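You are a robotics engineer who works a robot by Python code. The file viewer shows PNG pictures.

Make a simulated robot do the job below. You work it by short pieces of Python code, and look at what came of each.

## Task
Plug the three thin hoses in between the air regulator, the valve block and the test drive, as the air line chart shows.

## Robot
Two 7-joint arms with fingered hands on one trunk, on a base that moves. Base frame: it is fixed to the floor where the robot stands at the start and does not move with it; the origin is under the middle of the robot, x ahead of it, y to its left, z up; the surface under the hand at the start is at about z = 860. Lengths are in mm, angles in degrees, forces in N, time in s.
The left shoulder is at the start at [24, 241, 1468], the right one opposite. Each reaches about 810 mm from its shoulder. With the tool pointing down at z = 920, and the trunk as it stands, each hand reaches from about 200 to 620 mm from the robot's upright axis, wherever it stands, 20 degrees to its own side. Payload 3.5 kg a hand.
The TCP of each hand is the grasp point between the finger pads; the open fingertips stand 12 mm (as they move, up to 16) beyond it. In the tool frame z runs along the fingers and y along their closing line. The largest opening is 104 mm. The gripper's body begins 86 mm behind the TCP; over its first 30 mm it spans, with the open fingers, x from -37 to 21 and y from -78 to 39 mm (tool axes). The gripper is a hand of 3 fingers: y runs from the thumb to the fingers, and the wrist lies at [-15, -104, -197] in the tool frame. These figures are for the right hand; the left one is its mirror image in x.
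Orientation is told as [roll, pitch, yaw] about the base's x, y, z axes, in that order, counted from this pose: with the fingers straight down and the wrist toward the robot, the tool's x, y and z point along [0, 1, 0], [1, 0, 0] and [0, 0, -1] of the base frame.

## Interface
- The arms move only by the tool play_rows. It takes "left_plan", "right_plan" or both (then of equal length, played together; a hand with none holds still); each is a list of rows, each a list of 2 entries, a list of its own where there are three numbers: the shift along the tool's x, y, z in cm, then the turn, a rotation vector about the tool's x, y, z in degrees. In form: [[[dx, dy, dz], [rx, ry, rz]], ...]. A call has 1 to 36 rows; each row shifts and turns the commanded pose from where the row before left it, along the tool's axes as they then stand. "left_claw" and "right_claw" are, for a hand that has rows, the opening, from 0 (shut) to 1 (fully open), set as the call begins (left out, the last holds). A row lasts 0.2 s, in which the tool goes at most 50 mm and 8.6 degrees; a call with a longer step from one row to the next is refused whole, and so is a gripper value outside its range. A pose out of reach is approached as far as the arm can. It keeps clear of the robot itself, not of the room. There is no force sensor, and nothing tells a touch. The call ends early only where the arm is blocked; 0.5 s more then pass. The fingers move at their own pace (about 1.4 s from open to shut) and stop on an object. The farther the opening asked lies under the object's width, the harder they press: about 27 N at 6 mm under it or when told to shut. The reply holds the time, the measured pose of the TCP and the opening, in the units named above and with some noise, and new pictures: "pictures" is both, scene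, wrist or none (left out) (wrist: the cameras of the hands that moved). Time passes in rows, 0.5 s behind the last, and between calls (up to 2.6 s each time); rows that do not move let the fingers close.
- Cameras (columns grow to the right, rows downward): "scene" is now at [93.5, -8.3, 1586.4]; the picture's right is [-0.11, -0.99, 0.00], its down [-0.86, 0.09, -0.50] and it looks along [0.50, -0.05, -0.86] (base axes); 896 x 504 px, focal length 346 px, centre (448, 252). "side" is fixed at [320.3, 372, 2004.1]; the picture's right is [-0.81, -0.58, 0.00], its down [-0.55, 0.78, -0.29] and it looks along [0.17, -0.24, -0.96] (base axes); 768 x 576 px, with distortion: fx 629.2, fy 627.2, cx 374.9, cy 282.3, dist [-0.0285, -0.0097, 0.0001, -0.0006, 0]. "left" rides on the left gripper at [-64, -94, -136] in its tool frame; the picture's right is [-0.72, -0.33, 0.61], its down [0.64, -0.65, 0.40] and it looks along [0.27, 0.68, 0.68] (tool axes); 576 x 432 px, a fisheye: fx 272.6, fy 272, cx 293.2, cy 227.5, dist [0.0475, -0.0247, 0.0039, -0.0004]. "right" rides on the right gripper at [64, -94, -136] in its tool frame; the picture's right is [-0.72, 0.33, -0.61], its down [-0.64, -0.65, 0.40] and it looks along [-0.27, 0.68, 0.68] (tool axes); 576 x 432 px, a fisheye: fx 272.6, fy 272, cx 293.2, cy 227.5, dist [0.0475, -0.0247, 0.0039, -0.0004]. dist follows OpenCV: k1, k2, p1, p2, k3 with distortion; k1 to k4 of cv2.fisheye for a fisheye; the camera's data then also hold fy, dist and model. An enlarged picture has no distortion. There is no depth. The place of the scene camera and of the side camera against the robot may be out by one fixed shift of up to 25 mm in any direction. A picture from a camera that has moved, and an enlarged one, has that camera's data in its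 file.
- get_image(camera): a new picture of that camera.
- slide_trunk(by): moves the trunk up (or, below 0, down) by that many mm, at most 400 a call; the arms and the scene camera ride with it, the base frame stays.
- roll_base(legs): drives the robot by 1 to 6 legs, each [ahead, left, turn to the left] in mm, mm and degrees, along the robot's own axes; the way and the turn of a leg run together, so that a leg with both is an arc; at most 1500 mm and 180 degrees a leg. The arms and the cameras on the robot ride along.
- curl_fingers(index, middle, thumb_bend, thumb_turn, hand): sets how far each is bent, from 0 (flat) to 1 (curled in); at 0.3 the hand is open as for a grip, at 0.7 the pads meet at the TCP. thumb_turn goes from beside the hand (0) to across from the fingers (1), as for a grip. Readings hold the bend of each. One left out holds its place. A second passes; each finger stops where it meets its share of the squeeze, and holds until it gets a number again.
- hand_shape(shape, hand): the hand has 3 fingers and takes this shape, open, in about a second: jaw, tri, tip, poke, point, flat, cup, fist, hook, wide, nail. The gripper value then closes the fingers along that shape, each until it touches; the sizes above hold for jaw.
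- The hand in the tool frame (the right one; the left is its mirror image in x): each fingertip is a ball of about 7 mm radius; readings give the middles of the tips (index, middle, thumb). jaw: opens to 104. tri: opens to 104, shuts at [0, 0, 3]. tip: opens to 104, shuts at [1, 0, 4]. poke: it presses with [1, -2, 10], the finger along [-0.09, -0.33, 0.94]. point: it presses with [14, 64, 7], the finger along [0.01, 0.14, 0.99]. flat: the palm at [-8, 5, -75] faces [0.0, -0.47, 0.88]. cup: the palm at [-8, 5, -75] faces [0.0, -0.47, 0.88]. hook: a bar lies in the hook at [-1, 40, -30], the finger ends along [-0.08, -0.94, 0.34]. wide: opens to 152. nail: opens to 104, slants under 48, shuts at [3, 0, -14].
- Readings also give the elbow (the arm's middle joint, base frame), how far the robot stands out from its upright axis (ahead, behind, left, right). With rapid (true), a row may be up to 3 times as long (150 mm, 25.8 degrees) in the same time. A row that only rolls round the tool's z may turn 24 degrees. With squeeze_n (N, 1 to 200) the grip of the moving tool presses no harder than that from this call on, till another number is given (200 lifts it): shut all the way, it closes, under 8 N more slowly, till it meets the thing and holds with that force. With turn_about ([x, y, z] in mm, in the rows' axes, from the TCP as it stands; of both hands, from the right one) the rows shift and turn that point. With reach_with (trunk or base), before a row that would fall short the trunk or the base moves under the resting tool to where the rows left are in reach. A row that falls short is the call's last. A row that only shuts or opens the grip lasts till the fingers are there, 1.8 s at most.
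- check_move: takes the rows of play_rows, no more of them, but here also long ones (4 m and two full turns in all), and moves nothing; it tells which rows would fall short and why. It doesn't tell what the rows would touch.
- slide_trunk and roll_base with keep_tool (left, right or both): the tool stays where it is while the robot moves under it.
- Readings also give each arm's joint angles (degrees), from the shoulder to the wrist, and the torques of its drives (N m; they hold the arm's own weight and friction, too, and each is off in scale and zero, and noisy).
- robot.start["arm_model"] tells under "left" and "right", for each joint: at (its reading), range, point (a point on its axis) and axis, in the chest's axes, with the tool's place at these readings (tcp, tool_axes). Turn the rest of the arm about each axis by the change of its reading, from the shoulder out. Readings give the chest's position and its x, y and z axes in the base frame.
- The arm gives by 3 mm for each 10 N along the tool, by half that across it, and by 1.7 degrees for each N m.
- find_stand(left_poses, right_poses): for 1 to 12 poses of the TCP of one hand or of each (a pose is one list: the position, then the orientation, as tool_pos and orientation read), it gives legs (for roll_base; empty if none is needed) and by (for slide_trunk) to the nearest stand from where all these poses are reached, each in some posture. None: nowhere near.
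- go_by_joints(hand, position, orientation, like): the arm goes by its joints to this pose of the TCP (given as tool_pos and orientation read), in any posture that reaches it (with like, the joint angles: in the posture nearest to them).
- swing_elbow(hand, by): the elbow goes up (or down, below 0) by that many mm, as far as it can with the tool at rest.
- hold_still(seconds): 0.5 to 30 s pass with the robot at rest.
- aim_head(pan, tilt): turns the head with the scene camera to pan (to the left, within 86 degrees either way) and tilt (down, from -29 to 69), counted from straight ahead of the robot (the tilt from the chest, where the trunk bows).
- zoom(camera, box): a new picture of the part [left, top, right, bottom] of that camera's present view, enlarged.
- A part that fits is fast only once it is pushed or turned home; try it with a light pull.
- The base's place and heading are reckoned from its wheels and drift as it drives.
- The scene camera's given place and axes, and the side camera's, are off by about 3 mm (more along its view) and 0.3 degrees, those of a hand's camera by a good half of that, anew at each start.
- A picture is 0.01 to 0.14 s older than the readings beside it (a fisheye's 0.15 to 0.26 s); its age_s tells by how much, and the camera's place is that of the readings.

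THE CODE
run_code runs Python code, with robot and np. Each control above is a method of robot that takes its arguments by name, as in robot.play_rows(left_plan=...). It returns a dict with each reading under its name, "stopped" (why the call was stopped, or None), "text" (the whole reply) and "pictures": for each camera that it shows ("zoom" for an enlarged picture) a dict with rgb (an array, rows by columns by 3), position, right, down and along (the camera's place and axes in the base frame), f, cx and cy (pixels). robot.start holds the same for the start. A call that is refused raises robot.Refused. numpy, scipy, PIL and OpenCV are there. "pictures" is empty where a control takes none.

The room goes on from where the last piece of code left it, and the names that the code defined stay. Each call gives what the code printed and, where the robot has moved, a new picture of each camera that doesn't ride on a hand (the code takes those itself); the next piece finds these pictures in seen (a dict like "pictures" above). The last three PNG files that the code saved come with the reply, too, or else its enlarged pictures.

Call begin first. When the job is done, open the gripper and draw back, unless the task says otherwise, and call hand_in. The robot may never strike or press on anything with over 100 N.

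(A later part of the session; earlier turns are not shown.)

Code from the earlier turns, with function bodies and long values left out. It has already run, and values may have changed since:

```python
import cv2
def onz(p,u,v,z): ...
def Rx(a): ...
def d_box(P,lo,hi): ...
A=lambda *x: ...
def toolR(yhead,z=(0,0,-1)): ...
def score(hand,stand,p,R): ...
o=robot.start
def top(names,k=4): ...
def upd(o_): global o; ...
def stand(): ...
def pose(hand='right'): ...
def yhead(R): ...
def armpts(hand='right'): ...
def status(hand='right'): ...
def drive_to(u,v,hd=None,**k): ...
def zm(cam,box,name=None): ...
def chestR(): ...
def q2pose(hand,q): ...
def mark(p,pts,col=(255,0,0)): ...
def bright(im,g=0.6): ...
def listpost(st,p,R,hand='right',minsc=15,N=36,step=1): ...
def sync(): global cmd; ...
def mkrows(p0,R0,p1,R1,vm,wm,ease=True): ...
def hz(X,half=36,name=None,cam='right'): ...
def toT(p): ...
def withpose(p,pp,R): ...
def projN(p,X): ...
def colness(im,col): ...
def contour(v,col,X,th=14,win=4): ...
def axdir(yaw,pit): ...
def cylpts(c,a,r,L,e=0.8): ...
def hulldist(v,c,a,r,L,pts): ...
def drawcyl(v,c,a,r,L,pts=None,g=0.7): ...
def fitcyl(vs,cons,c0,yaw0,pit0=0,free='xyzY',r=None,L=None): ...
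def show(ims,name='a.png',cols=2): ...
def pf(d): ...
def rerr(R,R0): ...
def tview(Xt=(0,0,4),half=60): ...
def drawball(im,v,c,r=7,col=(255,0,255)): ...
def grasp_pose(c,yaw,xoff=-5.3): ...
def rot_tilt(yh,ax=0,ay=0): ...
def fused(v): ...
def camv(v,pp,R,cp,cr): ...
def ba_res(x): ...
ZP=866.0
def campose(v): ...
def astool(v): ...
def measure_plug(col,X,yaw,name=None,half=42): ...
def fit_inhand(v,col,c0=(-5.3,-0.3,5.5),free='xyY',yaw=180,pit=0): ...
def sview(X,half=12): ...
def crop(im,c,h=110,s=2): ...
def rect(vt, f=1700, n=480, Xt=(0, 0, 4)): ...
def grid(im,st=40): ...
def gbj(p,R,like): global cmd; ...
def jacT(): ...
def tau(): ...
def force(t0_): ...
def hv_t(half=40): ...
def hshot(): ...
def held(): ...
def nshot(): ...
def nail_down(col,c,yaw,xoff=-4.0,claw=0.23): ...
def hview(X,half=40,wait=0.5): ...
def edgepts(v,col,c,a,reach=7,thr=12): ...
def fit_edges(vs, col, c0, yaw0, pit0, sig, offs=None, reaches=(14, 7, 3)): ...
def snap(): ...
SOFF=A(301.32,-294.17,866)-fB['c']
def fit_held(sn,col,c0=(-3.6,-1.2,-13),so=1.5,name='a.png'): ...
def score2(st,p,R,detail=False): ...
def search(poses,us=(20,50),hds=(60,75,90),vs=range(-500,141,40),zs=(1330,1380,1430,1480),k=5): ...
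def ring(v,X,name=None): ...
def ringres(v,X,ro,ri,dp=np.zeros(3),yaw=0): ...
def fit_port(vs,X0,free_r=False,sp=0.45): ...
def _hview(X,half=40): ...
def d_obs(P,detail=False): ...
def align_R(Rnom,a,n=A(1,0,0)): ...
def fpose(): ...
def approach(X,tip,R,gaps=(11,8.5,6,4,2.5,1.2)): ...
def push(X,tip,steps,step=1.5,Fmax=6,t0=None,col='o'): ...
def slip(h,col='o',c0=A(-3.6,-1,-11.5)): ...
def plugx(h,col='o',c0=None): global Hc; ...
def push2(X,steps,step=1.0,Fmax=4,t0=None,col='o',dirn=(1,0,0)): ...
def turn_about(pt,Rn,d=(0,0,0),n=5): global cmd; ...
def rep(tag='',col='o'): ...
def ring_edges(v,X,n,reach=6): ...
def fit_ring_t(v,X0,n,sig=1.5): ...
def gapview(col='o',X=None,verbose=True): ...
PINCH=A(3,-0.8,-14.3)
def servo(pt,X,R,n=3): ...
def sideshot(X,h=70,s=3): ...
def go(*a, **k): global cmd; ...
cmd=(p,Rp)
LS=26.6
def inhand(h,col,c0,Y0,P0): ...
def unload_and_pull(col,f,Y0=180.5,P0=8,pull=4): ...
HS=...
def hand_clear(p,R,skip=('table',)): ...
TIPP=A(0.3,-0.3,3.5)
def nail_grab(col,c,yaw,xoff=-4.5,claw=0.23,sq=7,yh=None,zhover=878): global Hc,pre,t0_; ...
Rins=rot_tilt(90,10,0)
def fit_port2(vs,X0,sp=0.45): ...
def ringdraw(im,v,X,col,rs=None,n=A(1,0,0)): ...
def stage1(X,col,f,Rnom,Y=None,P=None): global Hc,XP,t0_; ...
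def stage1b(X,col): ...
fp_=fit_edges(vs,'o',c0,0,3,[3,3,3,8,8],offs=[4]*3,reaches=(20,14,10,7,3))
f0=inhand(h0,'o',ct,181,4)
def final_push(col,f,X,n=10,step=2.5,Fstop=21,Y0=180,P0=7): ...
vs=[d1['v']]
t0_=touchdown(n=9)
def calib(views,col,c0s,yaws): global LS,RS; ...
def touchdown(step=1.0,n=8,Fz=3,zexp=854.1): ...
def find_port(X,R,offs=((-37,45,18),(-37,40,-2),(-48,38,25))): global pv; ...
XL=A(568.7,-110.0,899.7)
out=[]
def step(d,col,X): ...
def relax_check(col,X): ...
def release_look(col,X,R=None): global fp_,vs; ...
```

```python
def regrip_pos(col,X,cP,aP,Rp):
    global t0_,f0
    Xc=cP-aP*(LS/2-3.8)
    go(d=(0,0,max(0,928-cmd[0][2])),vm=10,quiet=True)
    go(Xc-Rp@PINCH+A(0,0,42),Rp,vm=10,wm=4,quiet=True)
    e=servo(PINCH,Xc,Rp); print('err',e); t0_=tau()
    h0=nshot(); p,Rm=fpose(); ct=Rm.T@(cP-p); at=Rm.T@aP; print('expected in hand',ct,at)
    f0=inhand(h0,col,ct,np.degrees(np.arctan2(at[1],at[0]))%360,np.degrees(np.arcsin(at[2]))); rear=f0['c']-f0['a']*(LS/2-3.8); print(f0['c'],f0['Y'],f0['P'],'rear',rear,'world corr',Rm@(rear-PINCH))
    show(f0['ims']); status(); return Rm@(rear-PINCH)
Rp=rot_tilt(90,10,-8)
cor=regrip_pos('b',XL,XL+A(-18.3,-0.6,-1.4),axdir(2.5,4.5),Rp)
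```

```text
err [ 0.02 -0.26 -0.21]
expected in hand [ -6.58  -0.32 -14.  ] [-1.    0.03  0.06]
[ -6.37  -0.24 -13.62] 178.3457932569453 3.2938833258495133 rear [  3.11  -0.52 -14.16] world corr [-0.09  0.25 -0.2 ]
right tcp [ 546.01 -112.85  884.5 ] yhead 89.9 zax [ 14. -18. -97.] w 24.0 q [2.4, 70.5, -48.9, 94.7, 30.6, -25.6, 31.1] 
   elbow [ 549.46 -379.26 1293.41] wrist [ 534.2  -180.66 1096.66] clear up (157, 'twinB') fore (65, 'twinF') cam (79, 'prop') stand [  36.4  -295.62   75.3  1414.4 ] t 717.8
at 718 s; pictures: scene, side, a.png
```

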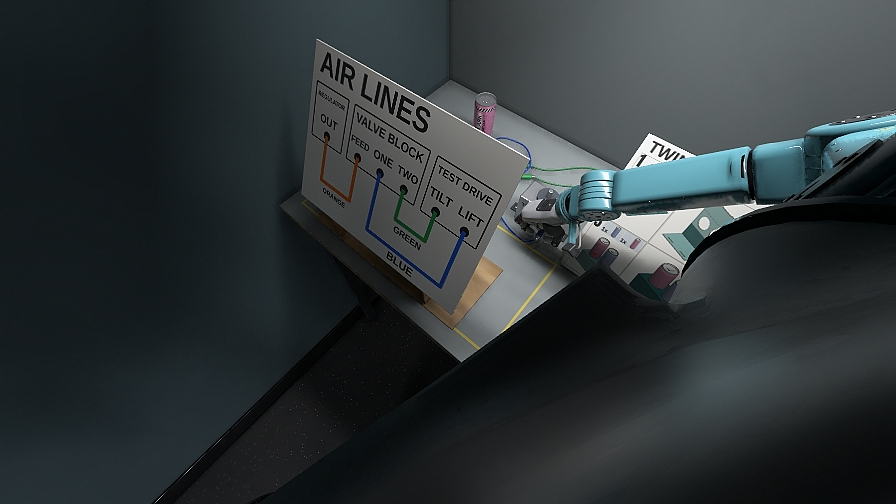

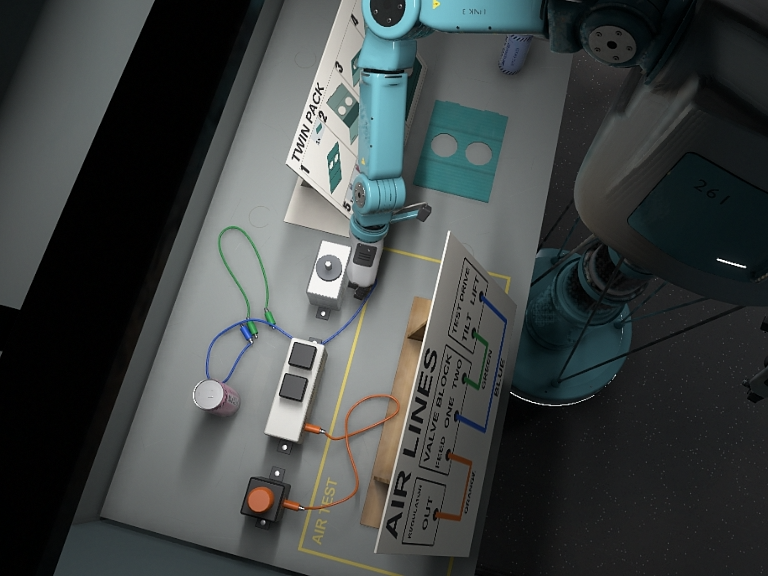

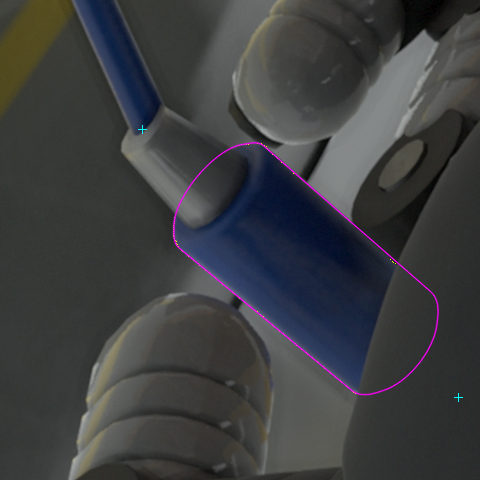

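```python
def close_straighten(col,X,d=(0,0.4,1.7)):
    global t0_
    go(hold=1,quiet=True); t0_=tau()
    go(claw=0.0,squeeze_n=8,hold=6,quiet=True); print('w',o['right_gripper_width'],force(t0_))
    go(d=d,vm=3,quiet=True,hold=1); print(force(t0_))
    p,Rm=fpose(); h2=nshot(); f2=inhand(h2,col,f0['c'],180,7); print(f2['c'],f2['Y'],f2['P'],'a',Rm@f2['a'],'front',p+Rm@(f2['c']+f2['a']*LS/2)-X)
    if o['right_gripper_width']<5.5: show(f2['ims']); raise RuntimeError('odd width')
    return f2
f2=close_straighten('b',XL)
f3,out=final_push('b',f2,XL)
show(([f2['ims'][0]]+out[::2][-4:]+[out[-1]]),cols=3); status()
```

```text
w 7.8 [-0.01  0.35 -0.18]
[-1.51  0.74 -2.15]
[ -6.02  -0.91 -12.73] 178.4227089306701 6.273183262080754 a [1.   0.03 0.03] front [-5.07 -0.07 -0.6 ]
w 6.2 [-2.22  0.42 -1.38]
front [-4.9   0.18 -0.67] F [-2.35  1.07 -2.66] c [ -6.39  -0.68 -12.77] Y 179.3 P 6.8 w 6.2
front [-4.85 -0.35  0.56] F [-6.07  0.63 -2.17] c [ -6.    -0.71 -12.46] Y 180.2 P 7.7 w 6.2
front [-3.56 -0.29 -0.05] F [-9.14  0.44 -2.23] c [ -5.41  -1.05 -12.71] Y 181.4 P 7.4 w 6.2
front [-3.72  0.62 -0.28] F [-11.88   0.85  -2.27] c [ -5.01  -1.25 -12.98] Y 181.6 P 7.2 w 6.0
front [-0.19  0.12  0.18] F [-9.88  2.01 -4.32] c [ -5.03  -1.35 -12.89] Y 182.0 P 8.1 w 6.0
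front [ 0.39  0.58 -0.08] F [-11.54   1.24  -3.97] c [ -4.86  -1.29 -12.63] Y 182.2 P 8.8 w 6.0
front [ 0.65  0.9  -0.11] F [-14.64   0.65  -3.53] c [ -4.4   -1.2  -12.55] Y 182.2 P 8.5 w 6.0
front [ 0.61  0.31 -0.24] F [-18.     1.24  -4.32] c [ -3.7   -1.29 -12.7 ] Y 182.4 P 8.2 w 6.2
front [ 0.14 -0.49  0.1 ] F [-20.87   1.99  -4.96] c [ -3.06  -1.37 -12.93] Y 182.2 P 8.0 w 6.2
right tcp [ 554.83 -110.6   886.6 ] yhead 90.6 zax [ 14. -17. -98.] w 6.2 q [4.9, 71.2, -51.0, 92.5, 35.8, -23.1, 26.5] 
   elbow [ 549.06 -375.47 1297.96] wrist [ 544.66 -178.67 1098.88] clear up (161, 'twinB') fore (57, 'twinF') cam (85, 'prop') stand [  36.27 -295.67   75.3  1414.2 ] t 731.7
at 732 s; pictures: scene, side, a.png
```

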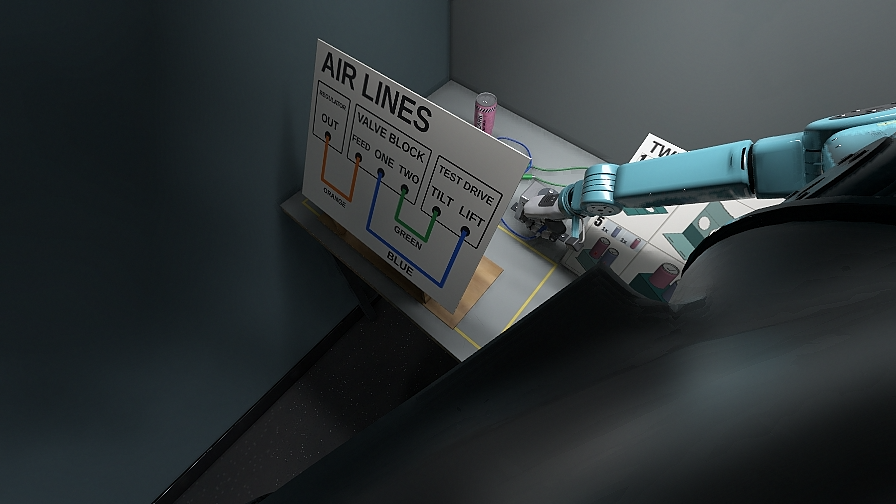

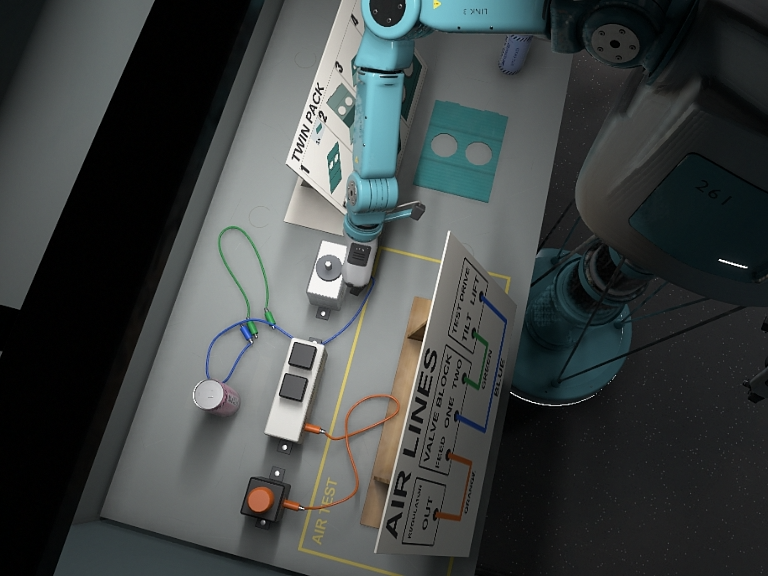

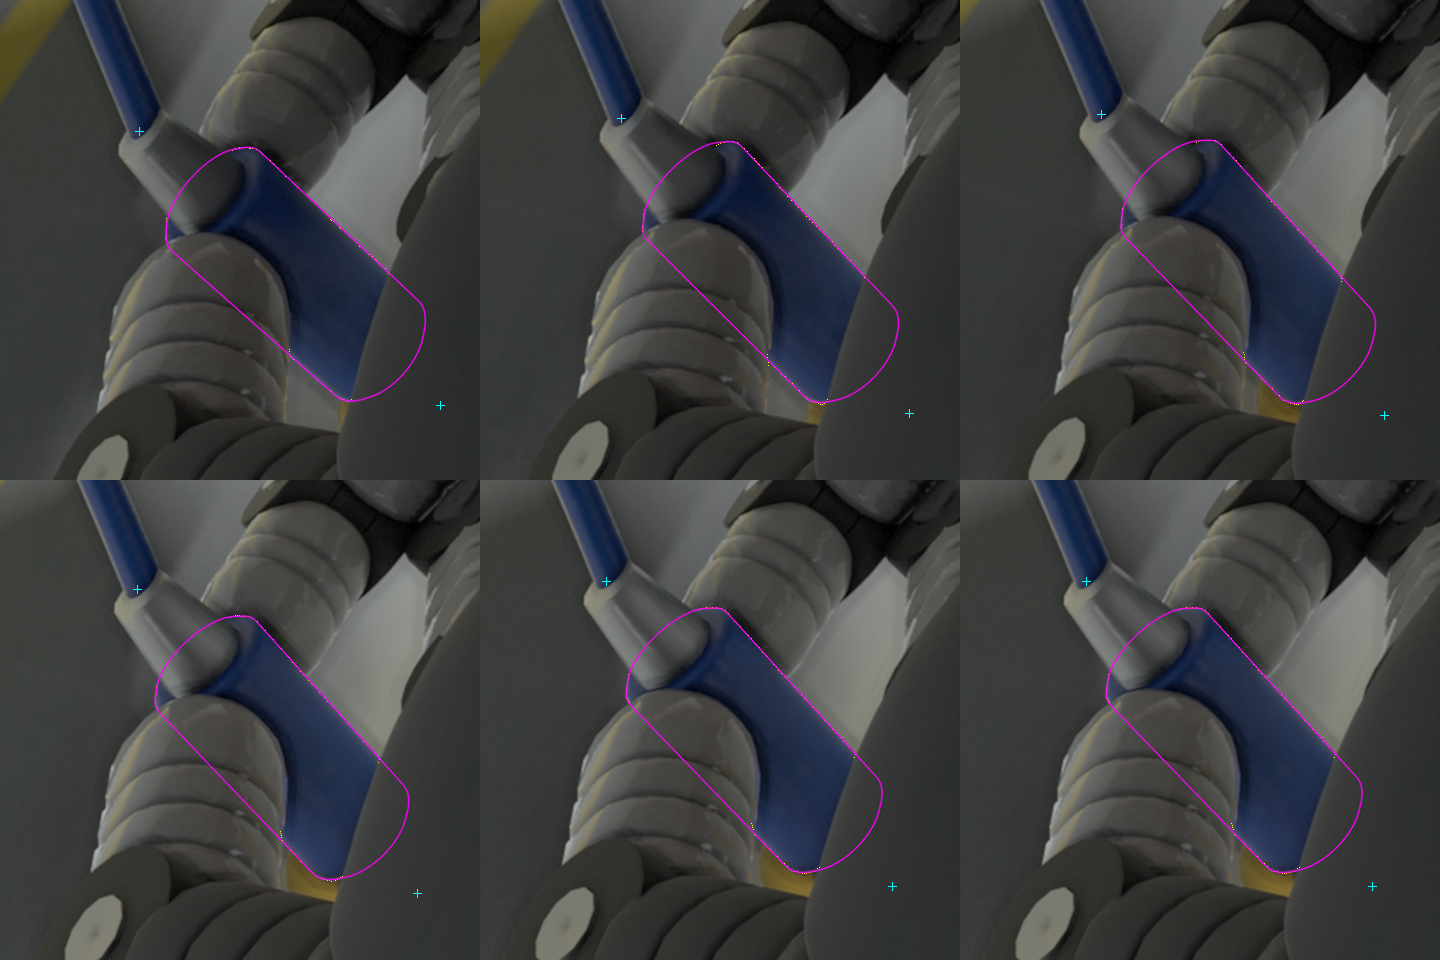

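```python
def finish(col,X,f3,R=None,away=(-28,-22,22)):
    R=Rins if R is None else R
    unload_and_pull(col,f3,181,8,pull=4)
    go(claw=0.22,hold=5,quiet=True); go(d=(-4,0,0),vm=4,quiet=True); go(d=(0,0,38),vm=8,quiet=True)
    go(X+A(*away),R,vm=10,wm=4,quiet=True)
    v=hview(X-A(13,0,0),40); fv=fit_edges([v],col,X-A(12.8,0,0),0,0,[2,0.5,0.5,1,1],offs=[8],reaches=(10,7,3)); print('front',fv['c']+fv['a']*LS/2-X)
    return fv['ims'][0]
im=finish('b',XL,f3)
go((540,-130,985),vm=12,quiet=True); status()
z1=robot.zoom(camera='side',box=[180,270,380,420])['pictures']['zoom']['rgb']
show([im,bright(z1,0.7)])
```

```text
pull [ 5.71  1.22 -1.83] front [0.56 0.76 0.29]
[ 2.37  3.57 -4.85]
c [ 556.02 -109.99  899.51] Y 0.6 P 0.4 tip [ 578.32 -109.77  899.65] sd [0.78 0.39 0.39 0.38 0.71] n [300] med [0.16]
front [ 0.62  0.14 -0.11]
right tcp [ 540.21 -129.91  985.  ] yhead 89.9 zax [ -0. -17. -99.] w 23.8 q [2.6, 91.9, -50.0, 110.7, 51.6, -19.1, 30.0] 
   elbow [ 572.01 -389.45 1403.85] wrist [ 554.72 -199.74 1198.68] clear up (242, 'twinB') fore (96, 'twinB') cam (107, 'chart') stand [  36.4  -295.62   75.3  1415.7 ] t 745.0
at 745 s; pictures: scene, side, a.png
```

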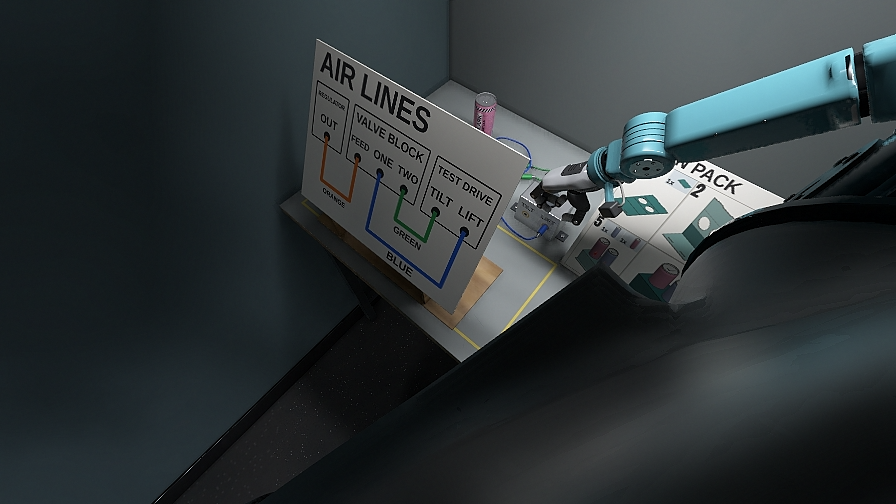

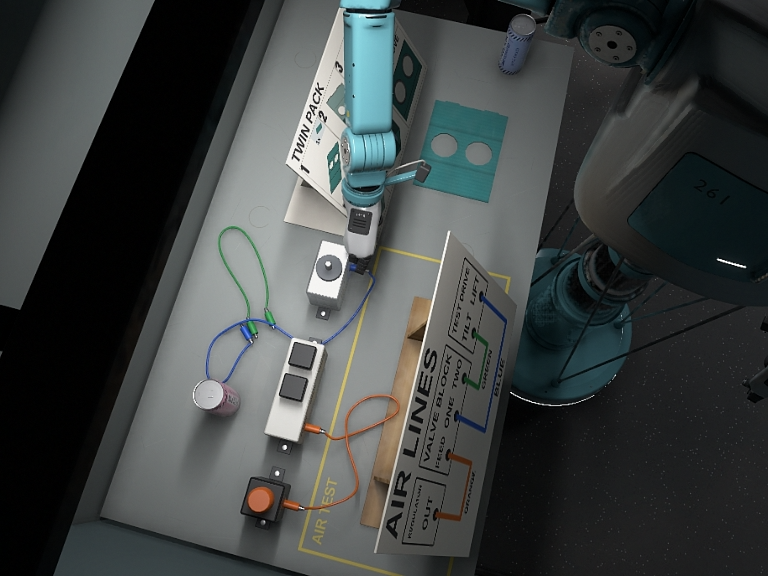

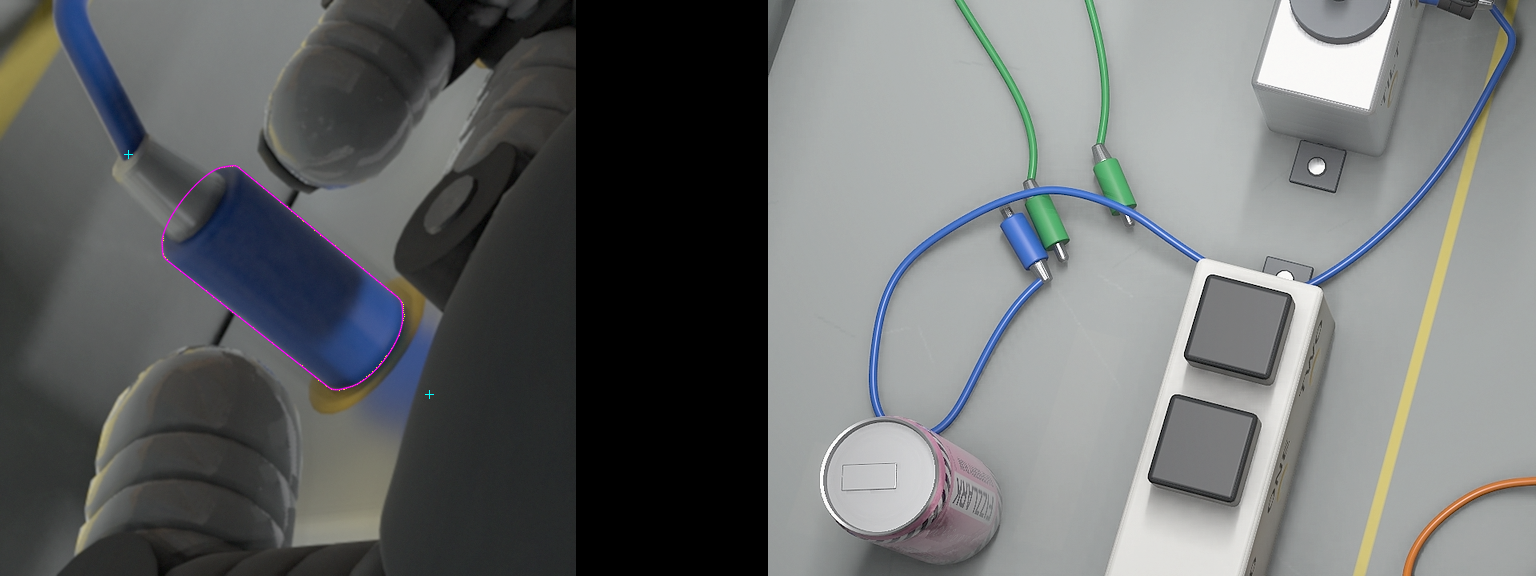

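```python
go((565,-125,1030),rot_tilt(90,10,0),vm=15,quiet=True)
drive_to(36,-100); sync()
upd(robot.slide_trunk(by=1390-stand()[3])); sync(); status()
go((640,20,1010),rot_tilt(70,8,0),vm=20,quiet=True); status()
go((725,-25,965),rot_tilt(45,5,0),vm=15,quiet=True); status()
vA=hview((735,60,ZP),110)
def topview(v,u0,u1,v0,v1,z=862,s=3,stepg=20):
    U,V=np.meshgrid(np.arange(u1,u0,-1/s),np.arange(v1,v0,-1/s),indexing='ij')
    P=np.stack([U.ravel(),V.ravel(),np.full(U.size,z)],1); q=projN(v,P).astype(np.float32)
    im=cv2.remap(np.ascontiguousarray(v['rgb']),q[:,0].reshape(U.shape),q[:,1].reshape(U.shape),cv2.INTER_LINEAR); im=bright(im,0.75).copy()
    for u in range(int(np.ceil(u0/stepg))*stepg,u1,stepg):
        y=int((u1-u)*s); im[y:y+1,::4]=(255,255,0); cv2.putText(im,str(u),(2,y-2),0,0.4,(255,255,0),1)
    for w in range(int(np.ceil(v0/stepg))*stepg,v1,stepg):
        x=min(int((v1-w)*s),im.shape[1]-1); im[::4,x:x+1]=(255,255,0); cv2.putText(im,str(w),(x+2,12),0,0.4,(255,255,0),1)
    return im
show([vA['rgb'],topview(vA,640,840,-40,200,z=864)])
```

```text
right tcp [ 562.32   66.37 1006.1 ] yhead 89.8 zax [ -0. -18. -98.] w 23.7 q [4.2, 99.3, -48.2, 111.4, 72.3, -17.9, 14.0] 
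   elbow [ 570.28 -194.47 1420.33] wrist [ 578.7    -0.7  1218.43] clear up (142, 'chart') fore (114, 'chart') cam (74, 'chart') stand [  33.73 -104.27   75.1  1392.3 ] t 749.4
right tcp [ 640.23   19.25 1010.5 ] yhead 70.0 zax [ -5. -13. -99.] w 23.7 q [8.9, 105.4, -62.2, 104.3, 68.2, -6.2, 33.5] 
   elbow [ 563.94 -204.55 1448.61] wrist [ 629.51  -56.59 1220.16] clear up (152, 'chart') fore (117, 'twinB') cam (124, 'chart') stand [  33.73 -104.27   75.1  1392.2 ] t 750.9
right tcp [727.13 -24.61 963.9 ] yhead 45.1 zax [  -6.   -6. -100.] w 23.7 q [40.4, 96.7, -95.7, 86.7, 39.6, -7.0, 75.0] 
   elbow [ 565.86 -218.26 1395.37] wrist [ 677.32  -95.88 1169.59] clear up (136, 'chart') fore (48, 'twinB') cam (126, 'twinF') stand [  33.73 -104.27   75.1  1392.3 ] t 753.3
at 754 s; pictures: scene, side, a.png
```

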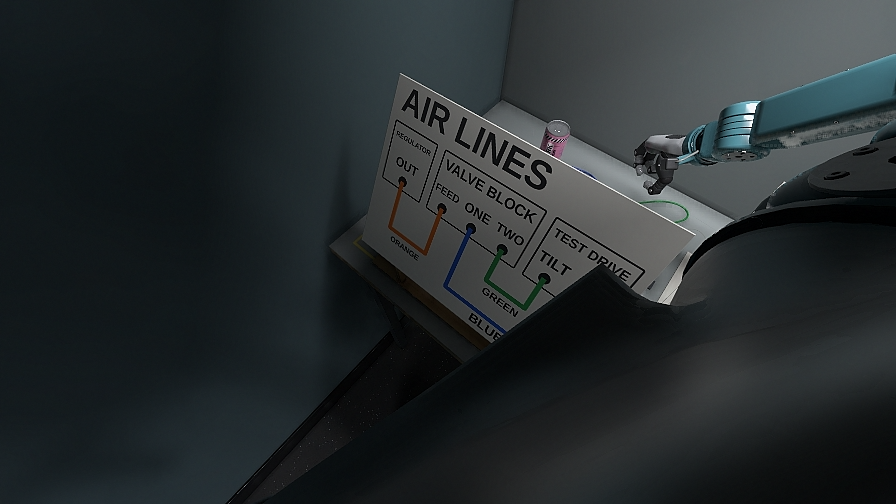

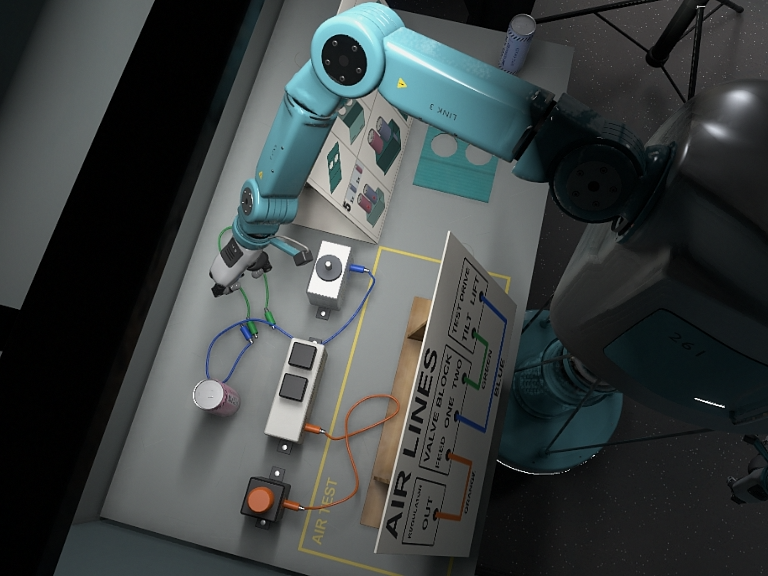

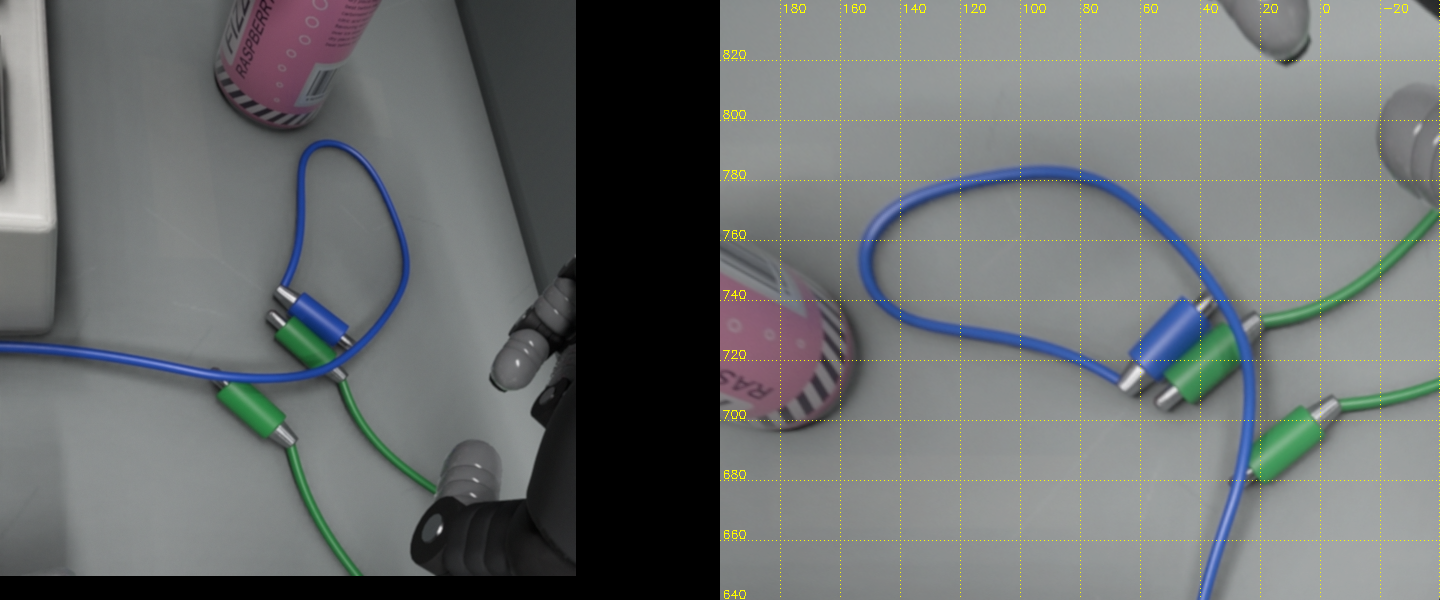

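```python
print(robot.start['arm_model']['right']['range'])
for st in [(34,-104,75,1392),(34,-200,75,1392)]:
    for p,R in [((717,77,872),rot_tilt(0,0,10)),((717,77,872),rot_tilt(0,-8,10)),((680,100,872),rot_tilt(10,0,10)),((690,77,853),toolR(55))]:
        print(st,p,hand_clear(p,R)[:2],score2(st,p,R))
```

```text
[[-66.0, 170.0], [-23.0, 147.0], [-147.0, 147.0], [2.0, 144.0], [-164.0, 164.0], [-115.0, 115.0], [-172.0, 172.0]]
(34, -104, 75, 1392) (717, 77, 872) (54.3, 'can') (np.float64(71.3739160391288), (array([  54.,   67., -114.,   71.,   25.,  -37.,  143.]), array([ 558., -113., 1299.]), 71, 29))
(34, -104, 75, 1392) (717, 77, 872) (60.3, 'can') (np.float64(59.411310257186045), (array([ 41.,  66., -98.,  74.,  13., -48., 146.]), array([ 552., -125., 1279.]), 59, 26))
(34, -104, 75, 1392) (680, 100, 872) (30.6, 'can') (np.float64(73.71251886916471), (array([  57.,   67., -118.,   77.,   16.,  -37.,  145.]), array([ 559., -107., 1304.]), 74, 27))
(34, -104, 75, 1392) (690, 77, 853) (19.2, 'can') (np.float64(46.15402546424464), (array([ -6.,  56., -18.,  65.,  54., -20.,  15.]), array([ 511., -201., 1215.]), 46, 60))
(34, -200, 75, 1392) (717, 77, 872) (54.3, 'can') (np.float64(63.77375908957731), (array([  62.,   51., -122.,   53.,   45.,  -34.,  132.]), array([ 529., -129., 1280.]), 64, 25))
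(34, -200, 75, 1392) (717, 77, 872) (60.3, 'can') (np.float64(56.55267754640985), (array([  51.,   52., -102.,   56.,   25.,  -46.,  135.]), array([ 525., -148., 1256.]), 57, 37))
(34, -200, 75, 1392) (680, 100, 872) (30.6, 'can') (np.float64(67.5761156972953), (array([  60.,   53., -115.,   60.,   34.,  -35.,  130.]), array([ 532., -137., 1279.]), 68, 32))
(34, -200, 75, 1392) (690, 77, 853) (19.2, 'can') (np.float64(64.20242310897605), (array([ 17.,  45., -22.,  48.,  51., -27.,   5.]), array([ 493., -210., 1188.]), 64, 46))
at 754 s; pictures: none, as the robot has not moved
```

```python
upd(robot.hand_shape(shape='tip',hand='right'))
go((720,30,965),rot_tilt(25,-4,5),vm=12,quiet=True,claw=0.17); status()
Rh=rot_tilt(2,0,10)
go((717,62,920),Rh,vm=10,quiet=True); status()
vB=hview((717,75,864),55)
go((717,75,895),Rh,vm=8,quiet=True); status(); print(o['right_fingertips'])
vC=hview((717,75,864),45)
show([vB['rgb'],vC['rgb'],topview(vB,680,770,20,130,z=864,s=5,stepg=10)],cols=3)
```

```text
right tcp [722.44  29.16 964.7 ] yhead 25.1 zax [  2.  11. -99.] w 17.2 q [60.6, 92.6, -112.0, 94.5, 8.0, -29.6, 123.6] 
   elbow [ 568.58 -206.53 1375.89] wrist [ 629.48  -48.59 1152.9 ] clear up (126, 'chart') fore (91, 'twinB') cam (151, 'can') stand [  33.73 -104.27   75.1  1392.2 ] t 757.1
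right tcp [717.84  61.12 919.7 ] yhead 1.9 zax [ -0.  17. -98.] w 17.4 q [57.9, 79.3, -110.9, 85.7, 22.1, -40.8, 138.6] 
   elbow [ 572.62 -148.18 1337.62] wrist [ 615.3    10.   1110.62] clear up (99, 'chart') fore (123, 'twinB') cam (83, 'can') stand [  33.73 -104.27   75.1  1392.2 ] t 758.8
right tcp [720.01  76.05 894.  ] yhead 1.9 zax [ -0.  18. -98.] w 17.4 q [55.0, 73.6, -110.6, 78.6, 21.9, -38.1, 141.1] 
   elbow [ 568.39 -126.12 1317.6 ] wrist [ 617.04   22.17 1085.19] clear up (85, 'chart') fore (122, 'can') cam (61, 'can') stand [  33.73 -104.27   75.1  1392.2 ] t 760.6
[[-0.3, 16.0, 4.2], [-9.0, -3.1, -46.7], [0.2, -17.5, 3.2]]
at 761 s; pictures: scene, side, a.png
```

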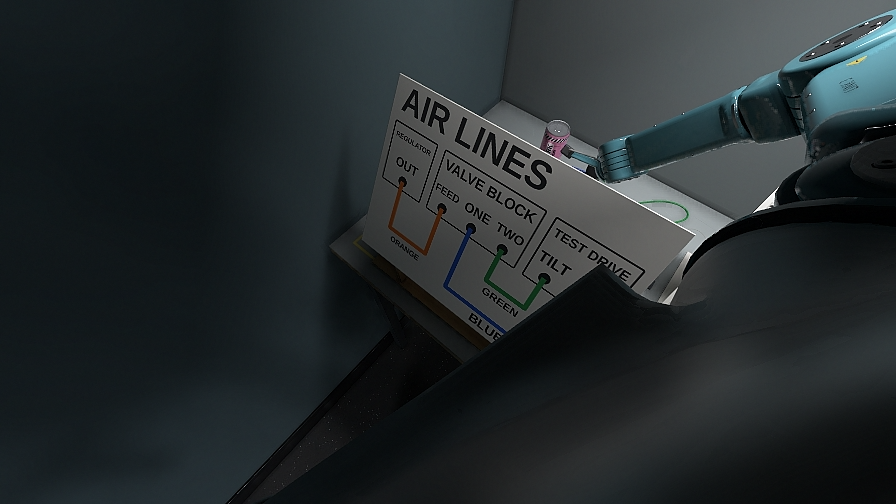

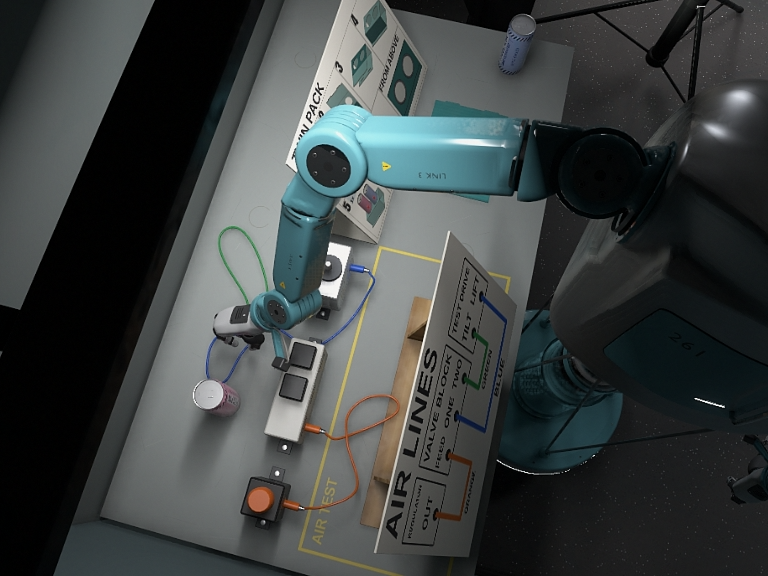

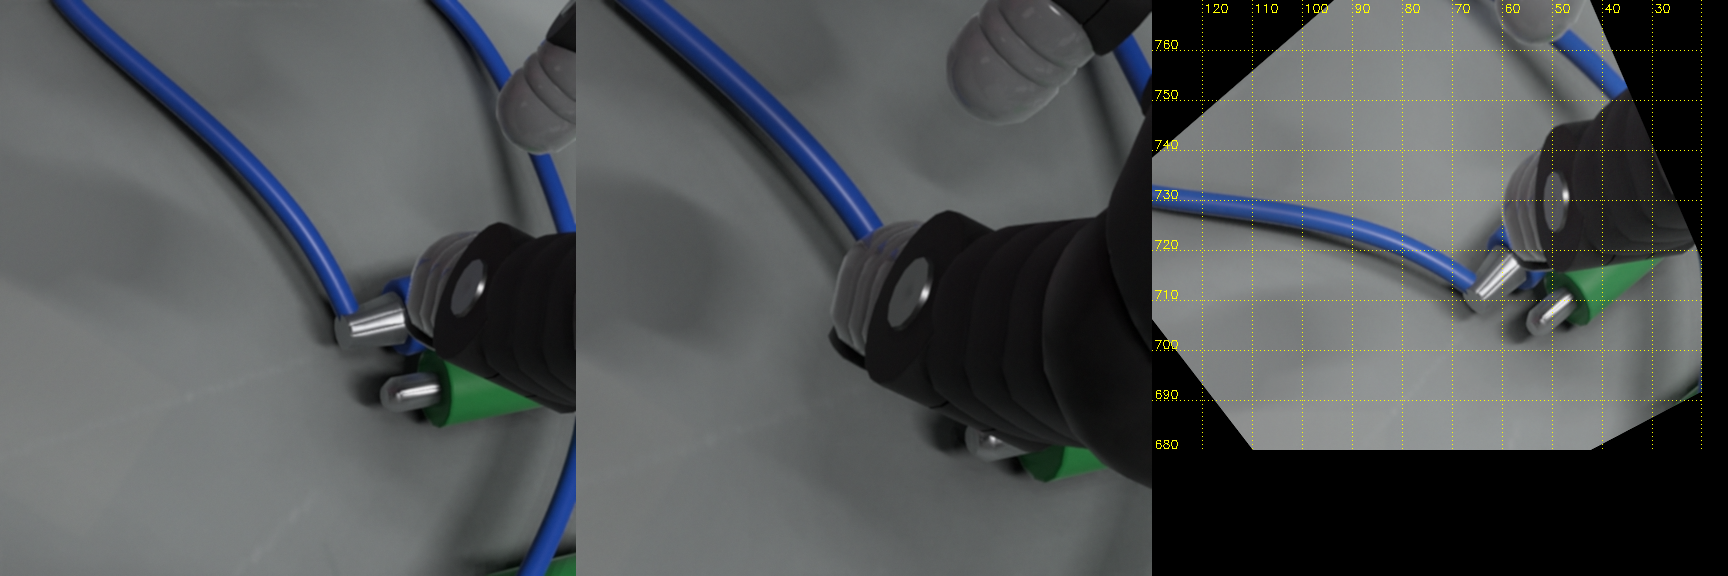

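```python
e=servo(TIPP,A(718.5,77,874),Rh); print(e,pose()[0],cmd[0])
t0_=touchdown(n=8,zexp=873.2); h0=tview((0,0,4),50)
go(d=(0,0,0.8),vm=3,quiet=True)
go(claw=0.0,squeeze_n=5,hold=6,quiet=True); print(o['right_gripper_width'],o['right_fingertips']); h1=tview((0,0,4),50)
go(d=(0,0,1.5),vm=3,quiet=True)
go(d=(-20,16,0),vm=5,quiet=True); h2=tview((-10,0,4),70); print(o['right_gripper_width']); status()
show([h0['rgb'],h1['rgb'],h2['rgb']],cols=3)
```

```text
[0.23 0.03 0.29] [718.04  76.5  878.  ] [717.14  75.91 877.74]
  876.7 [719.1   75.65 876.4 ] [ 0.55  0.18 -0.91]
  875.7 [719.75  74.01 874.2 ] [ 1.2   0.64 -2.32]
  874.7 [719.77  75.71 873.3 ] [-0.02  0.18 -0.6 ]
  873.7 [718.68  75.39 872.5 ] [-0.8  -0.6   0.92]
  872.7 [718.58  75.43 872.1 ] [ 1.91  1.36 -2.66]
  871.7 [718.23  75.35 872.3 ] [ 1.45  1.46 -0.3 ]
  870.7 [720.27  76.16 873.  ] [-1.87 -1.48  8.29]
0.2 [[0.7, 6.7, 4.4], [-9.3, -3.0, -54.8], [0.3, -8.1, 3.7]]
0.2
right tcp [700.    91.36 873.2 ] yhead 1.9 zax [ -0.  18. -98.] w 0.2 q [55.1, 68.5, -113.0, 76.6, 20.8, -40.0, 145.5] 
   elbow [ 562.71 -106.62 1302.55] wrist [ 597.56   37.37 1064.99] clear up (73, 'chart') fore (109, 'chart') cam (64, 'can') stand [  33.73 -104.27   75.1  1392.2 ] t 775.5
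at 776 s; pictures: scene, side, a.png
```

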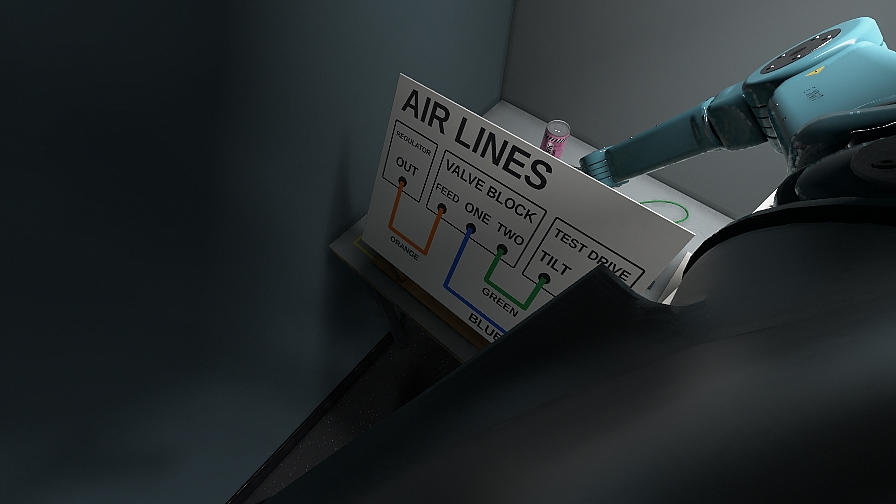

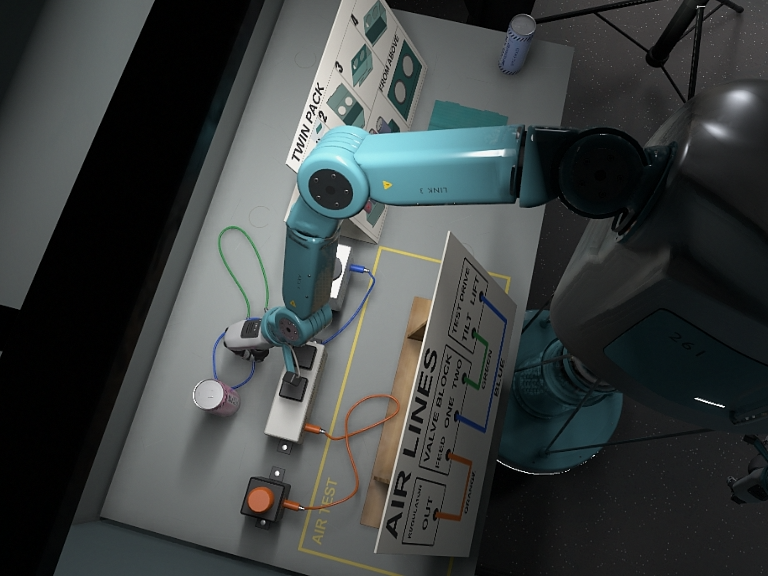

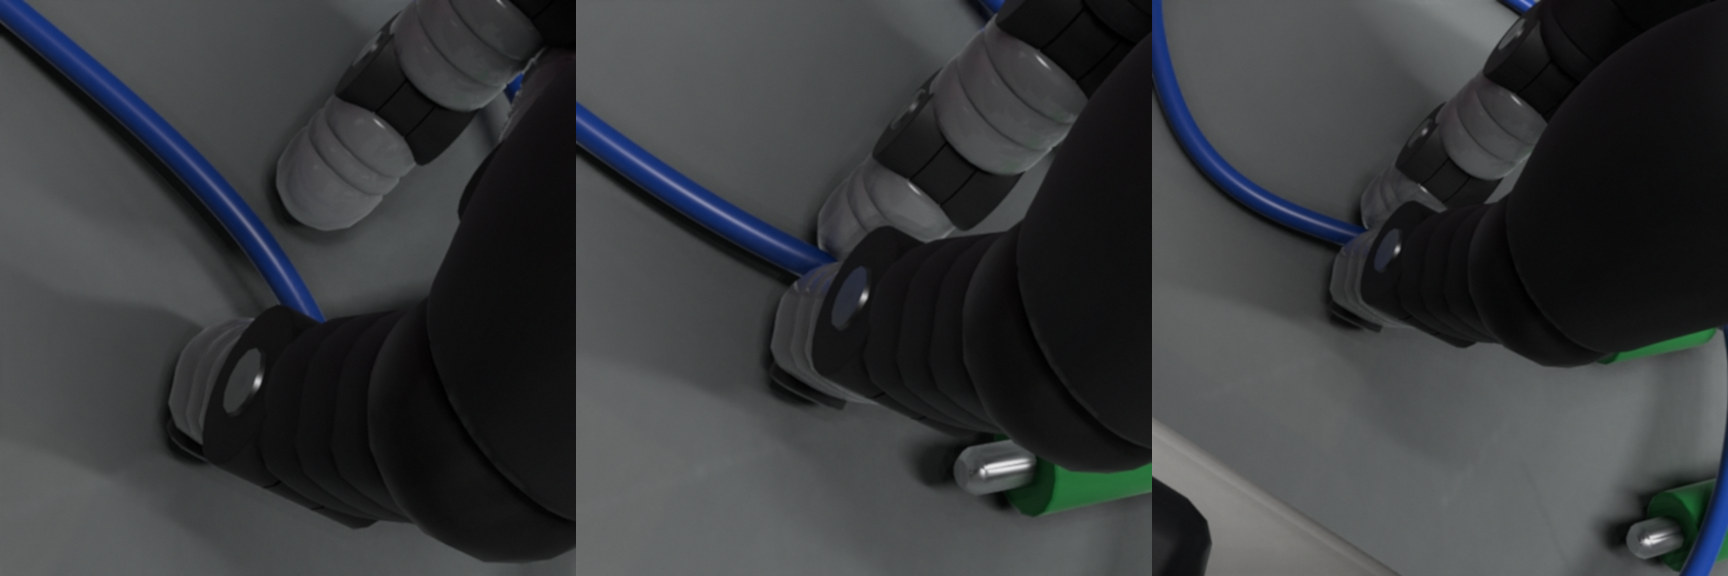

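```python
print({k:round(v) for k,v in d_obs(A(640,100,950)[None],True).items()})
p,R=cmd; 
for c,r_ in HS:
    D=d_obs((p+R@A(*c))[None],True); k=min((k for k in D if k not in('table','prop')),key=lambda k:D[k]); print(np.round(c),r_,k,round(D[k]-r_))
z1=robot.zoom(camera='side',box=[190,300,330,420])['pictures']['zoom']['rgb']
v=hview((710,90,ZP),90)
show([bright(z1,0.7),v['rgb']])
```

```text
{'chart': 327, 'prop': 240, 'twinF': 289, 'twinB': 293, 'can': 72, 'can2': 767, 'wallL': 350, 'wallB': 260, 'table': 93, 'rib': 246}
[  3  30 -15] 11 can 48
[ -9  25 -32] 11 can 63
[ -9  50 -35] 12 can 61
[  5  50 -35] 12 can 47
[-12  38 -70] 19 can 64
[  8  38 -70] 19 can 44
[  -8    0 -100] 33 can 52
[  0 -35 -22] 11 can 60
[ -3 -50 -70] 27 can 61
[ -12  -55 -130] 43 can 64
[ -15 -104 -197] 60 can 103
[  65.  -97. -139.] 28 can 70
[  27.  -86. -144.] 18 can 85
at 776 s; pictures: scene, side, a.png
```

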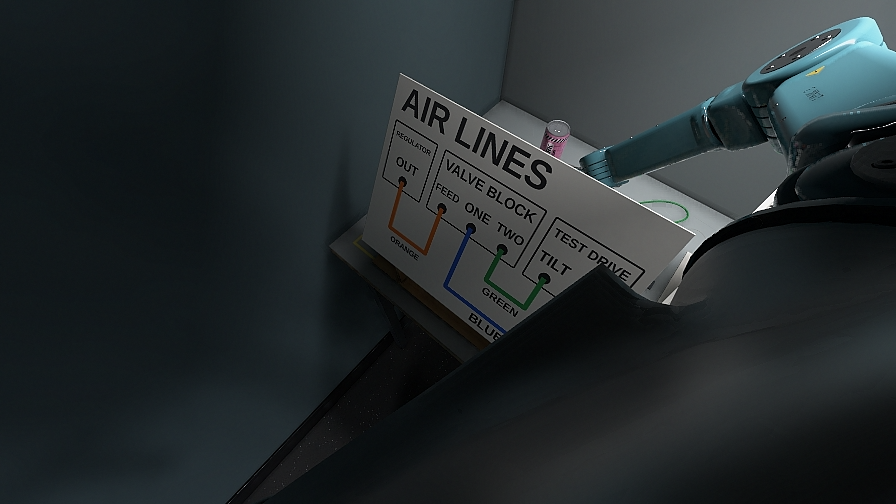

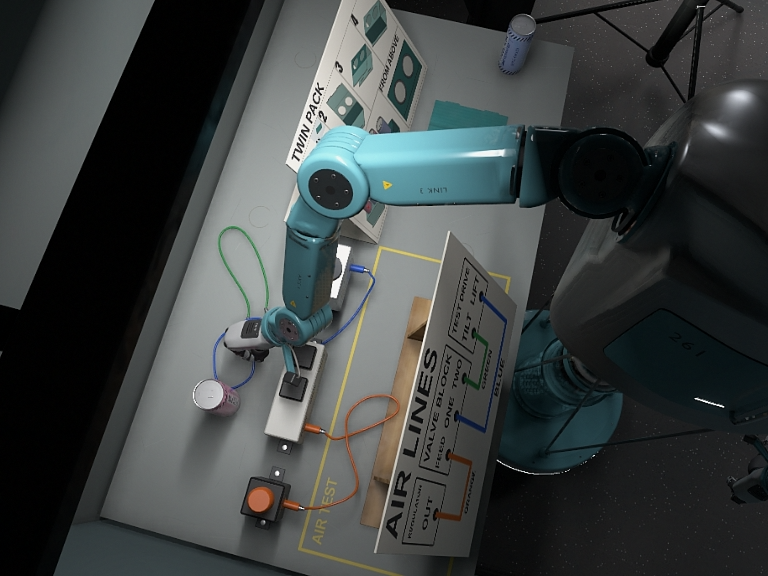

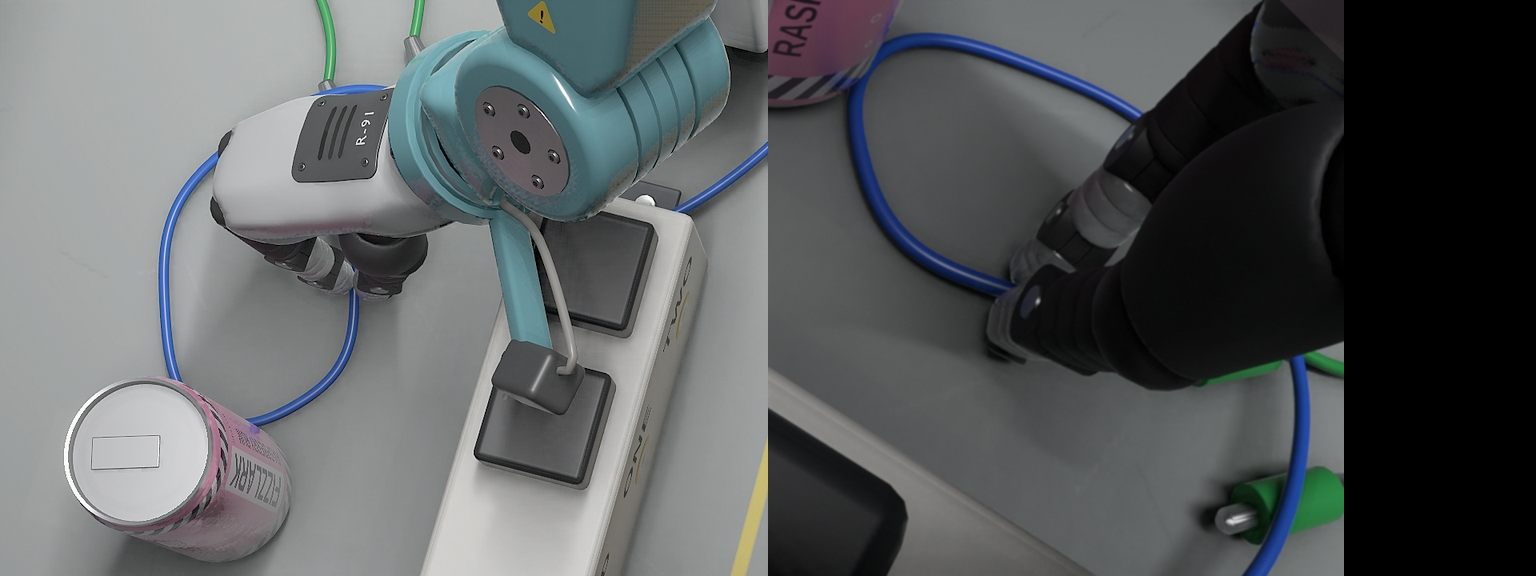

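```python
sv=toT(seen['side']); sv['position']=sv['position']+SOFF
for n,pxs,z in [('valve',[(292,338),(325,342),(299,442),(264,434)],940),('btn',[(293,343),(315,347),(310,368),(288,363),(283,373),(306,378),(301,402),(279,396)],952),('drive',[(321,240),(351,247),(337,298),(306,291)],940),('reg',[(249,476),(283,483),(274,521),(240,514)],940)]:
    print(n,[np.round(onz(sv,a,b,z)[:2]) for a,b in pxs])
print(cmd[0])
```

```text
valve [array([625.,  52.]), array([568.,  45.]), array([565., 217.]), array([624., 219.])]
btn [array([618.,  62.]), array([580.,  60.]), array([579.,  96.]), array([617.,  97.]), array([620., 115.]), array([581., 114.]), array([578., 154.]), array([616., 154.])]
drive [array([ 625., -134.]), array([ 569., -134.]), array([568., -36.]), array([625., -35.])]
reg [array([628., 289.]), array([572., 286.]), array([569., 345.]), array([625., 348.])]
[697.14  91.91 873.04]
at 776 s; pictures: none, as the robot has not moved
```

```python
DEV={'valve':([567,45,850],[626,222,940]),'btn':([578,58,940],[620,156,953]),'drive':([567,-136,850],[626,-34,940]),'disc':([574,-110,940],[621,-60,952]),'shaft':([590,-93,940],[605,-77,973]),'reg':([568,286,850],[628,350,940]),'knob':([578,298,940],[619,338,973])}
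def dev_clear(p,R):
    best=(999,)
    for c,r_ in HS:
        q=(A(*p)+R@A(*c))[None]
        for k,(lo,hi) in DEV.items():
            d=float(d_box(q,lo,hi)[0])-r_
            if d<best[0]: best=(round(d,1),k,tuple(np.round(c)))
    return best
print('now',dev_clear(*cmd))
for p,R in [((690,96,873),rot_tilt(25,0,8)),((690,96,873),rot_tilt(25,6,8)),((695,80,853),toolR(55)),((695,80,853),toolR(40)),((700,80,853),toolR(70))]:
    print(p,dev_clear(p,R),hand_clear(p,R)[:2])
```

```text
now (-5.3, 'valve', (np.int64(-3), np.int64(-50), np.int64(-70)))
(690, 96, 873) (-2.9, 'valve', (np.int64(-3), np.int64(-50), np.int64(-70))) (22.6, 'can')
(690, 96, 873) (4.6, 'valve', (np.int64(-3), np.int64(-50), np.int64(-70))) (19.6, 'can')
(695, 80, 853) (15.8, 'btn', (np.float64(65.0), np.float64(-97.0), np.float64(-139.0))) (16.2, 'can')
(695, 80, 853) (5.6, 'valve', (np.int64(-3), np.int64(-50), np.int64(-70))) (22.4, 'can')
(700, 80, 853) (33.0, 'btn', (np.float64(65.0), np.float64(-97.0), np.float64(-139.0))) (11.3, 'can')
at 776 s; pictures: none, as the robot has not moved
```

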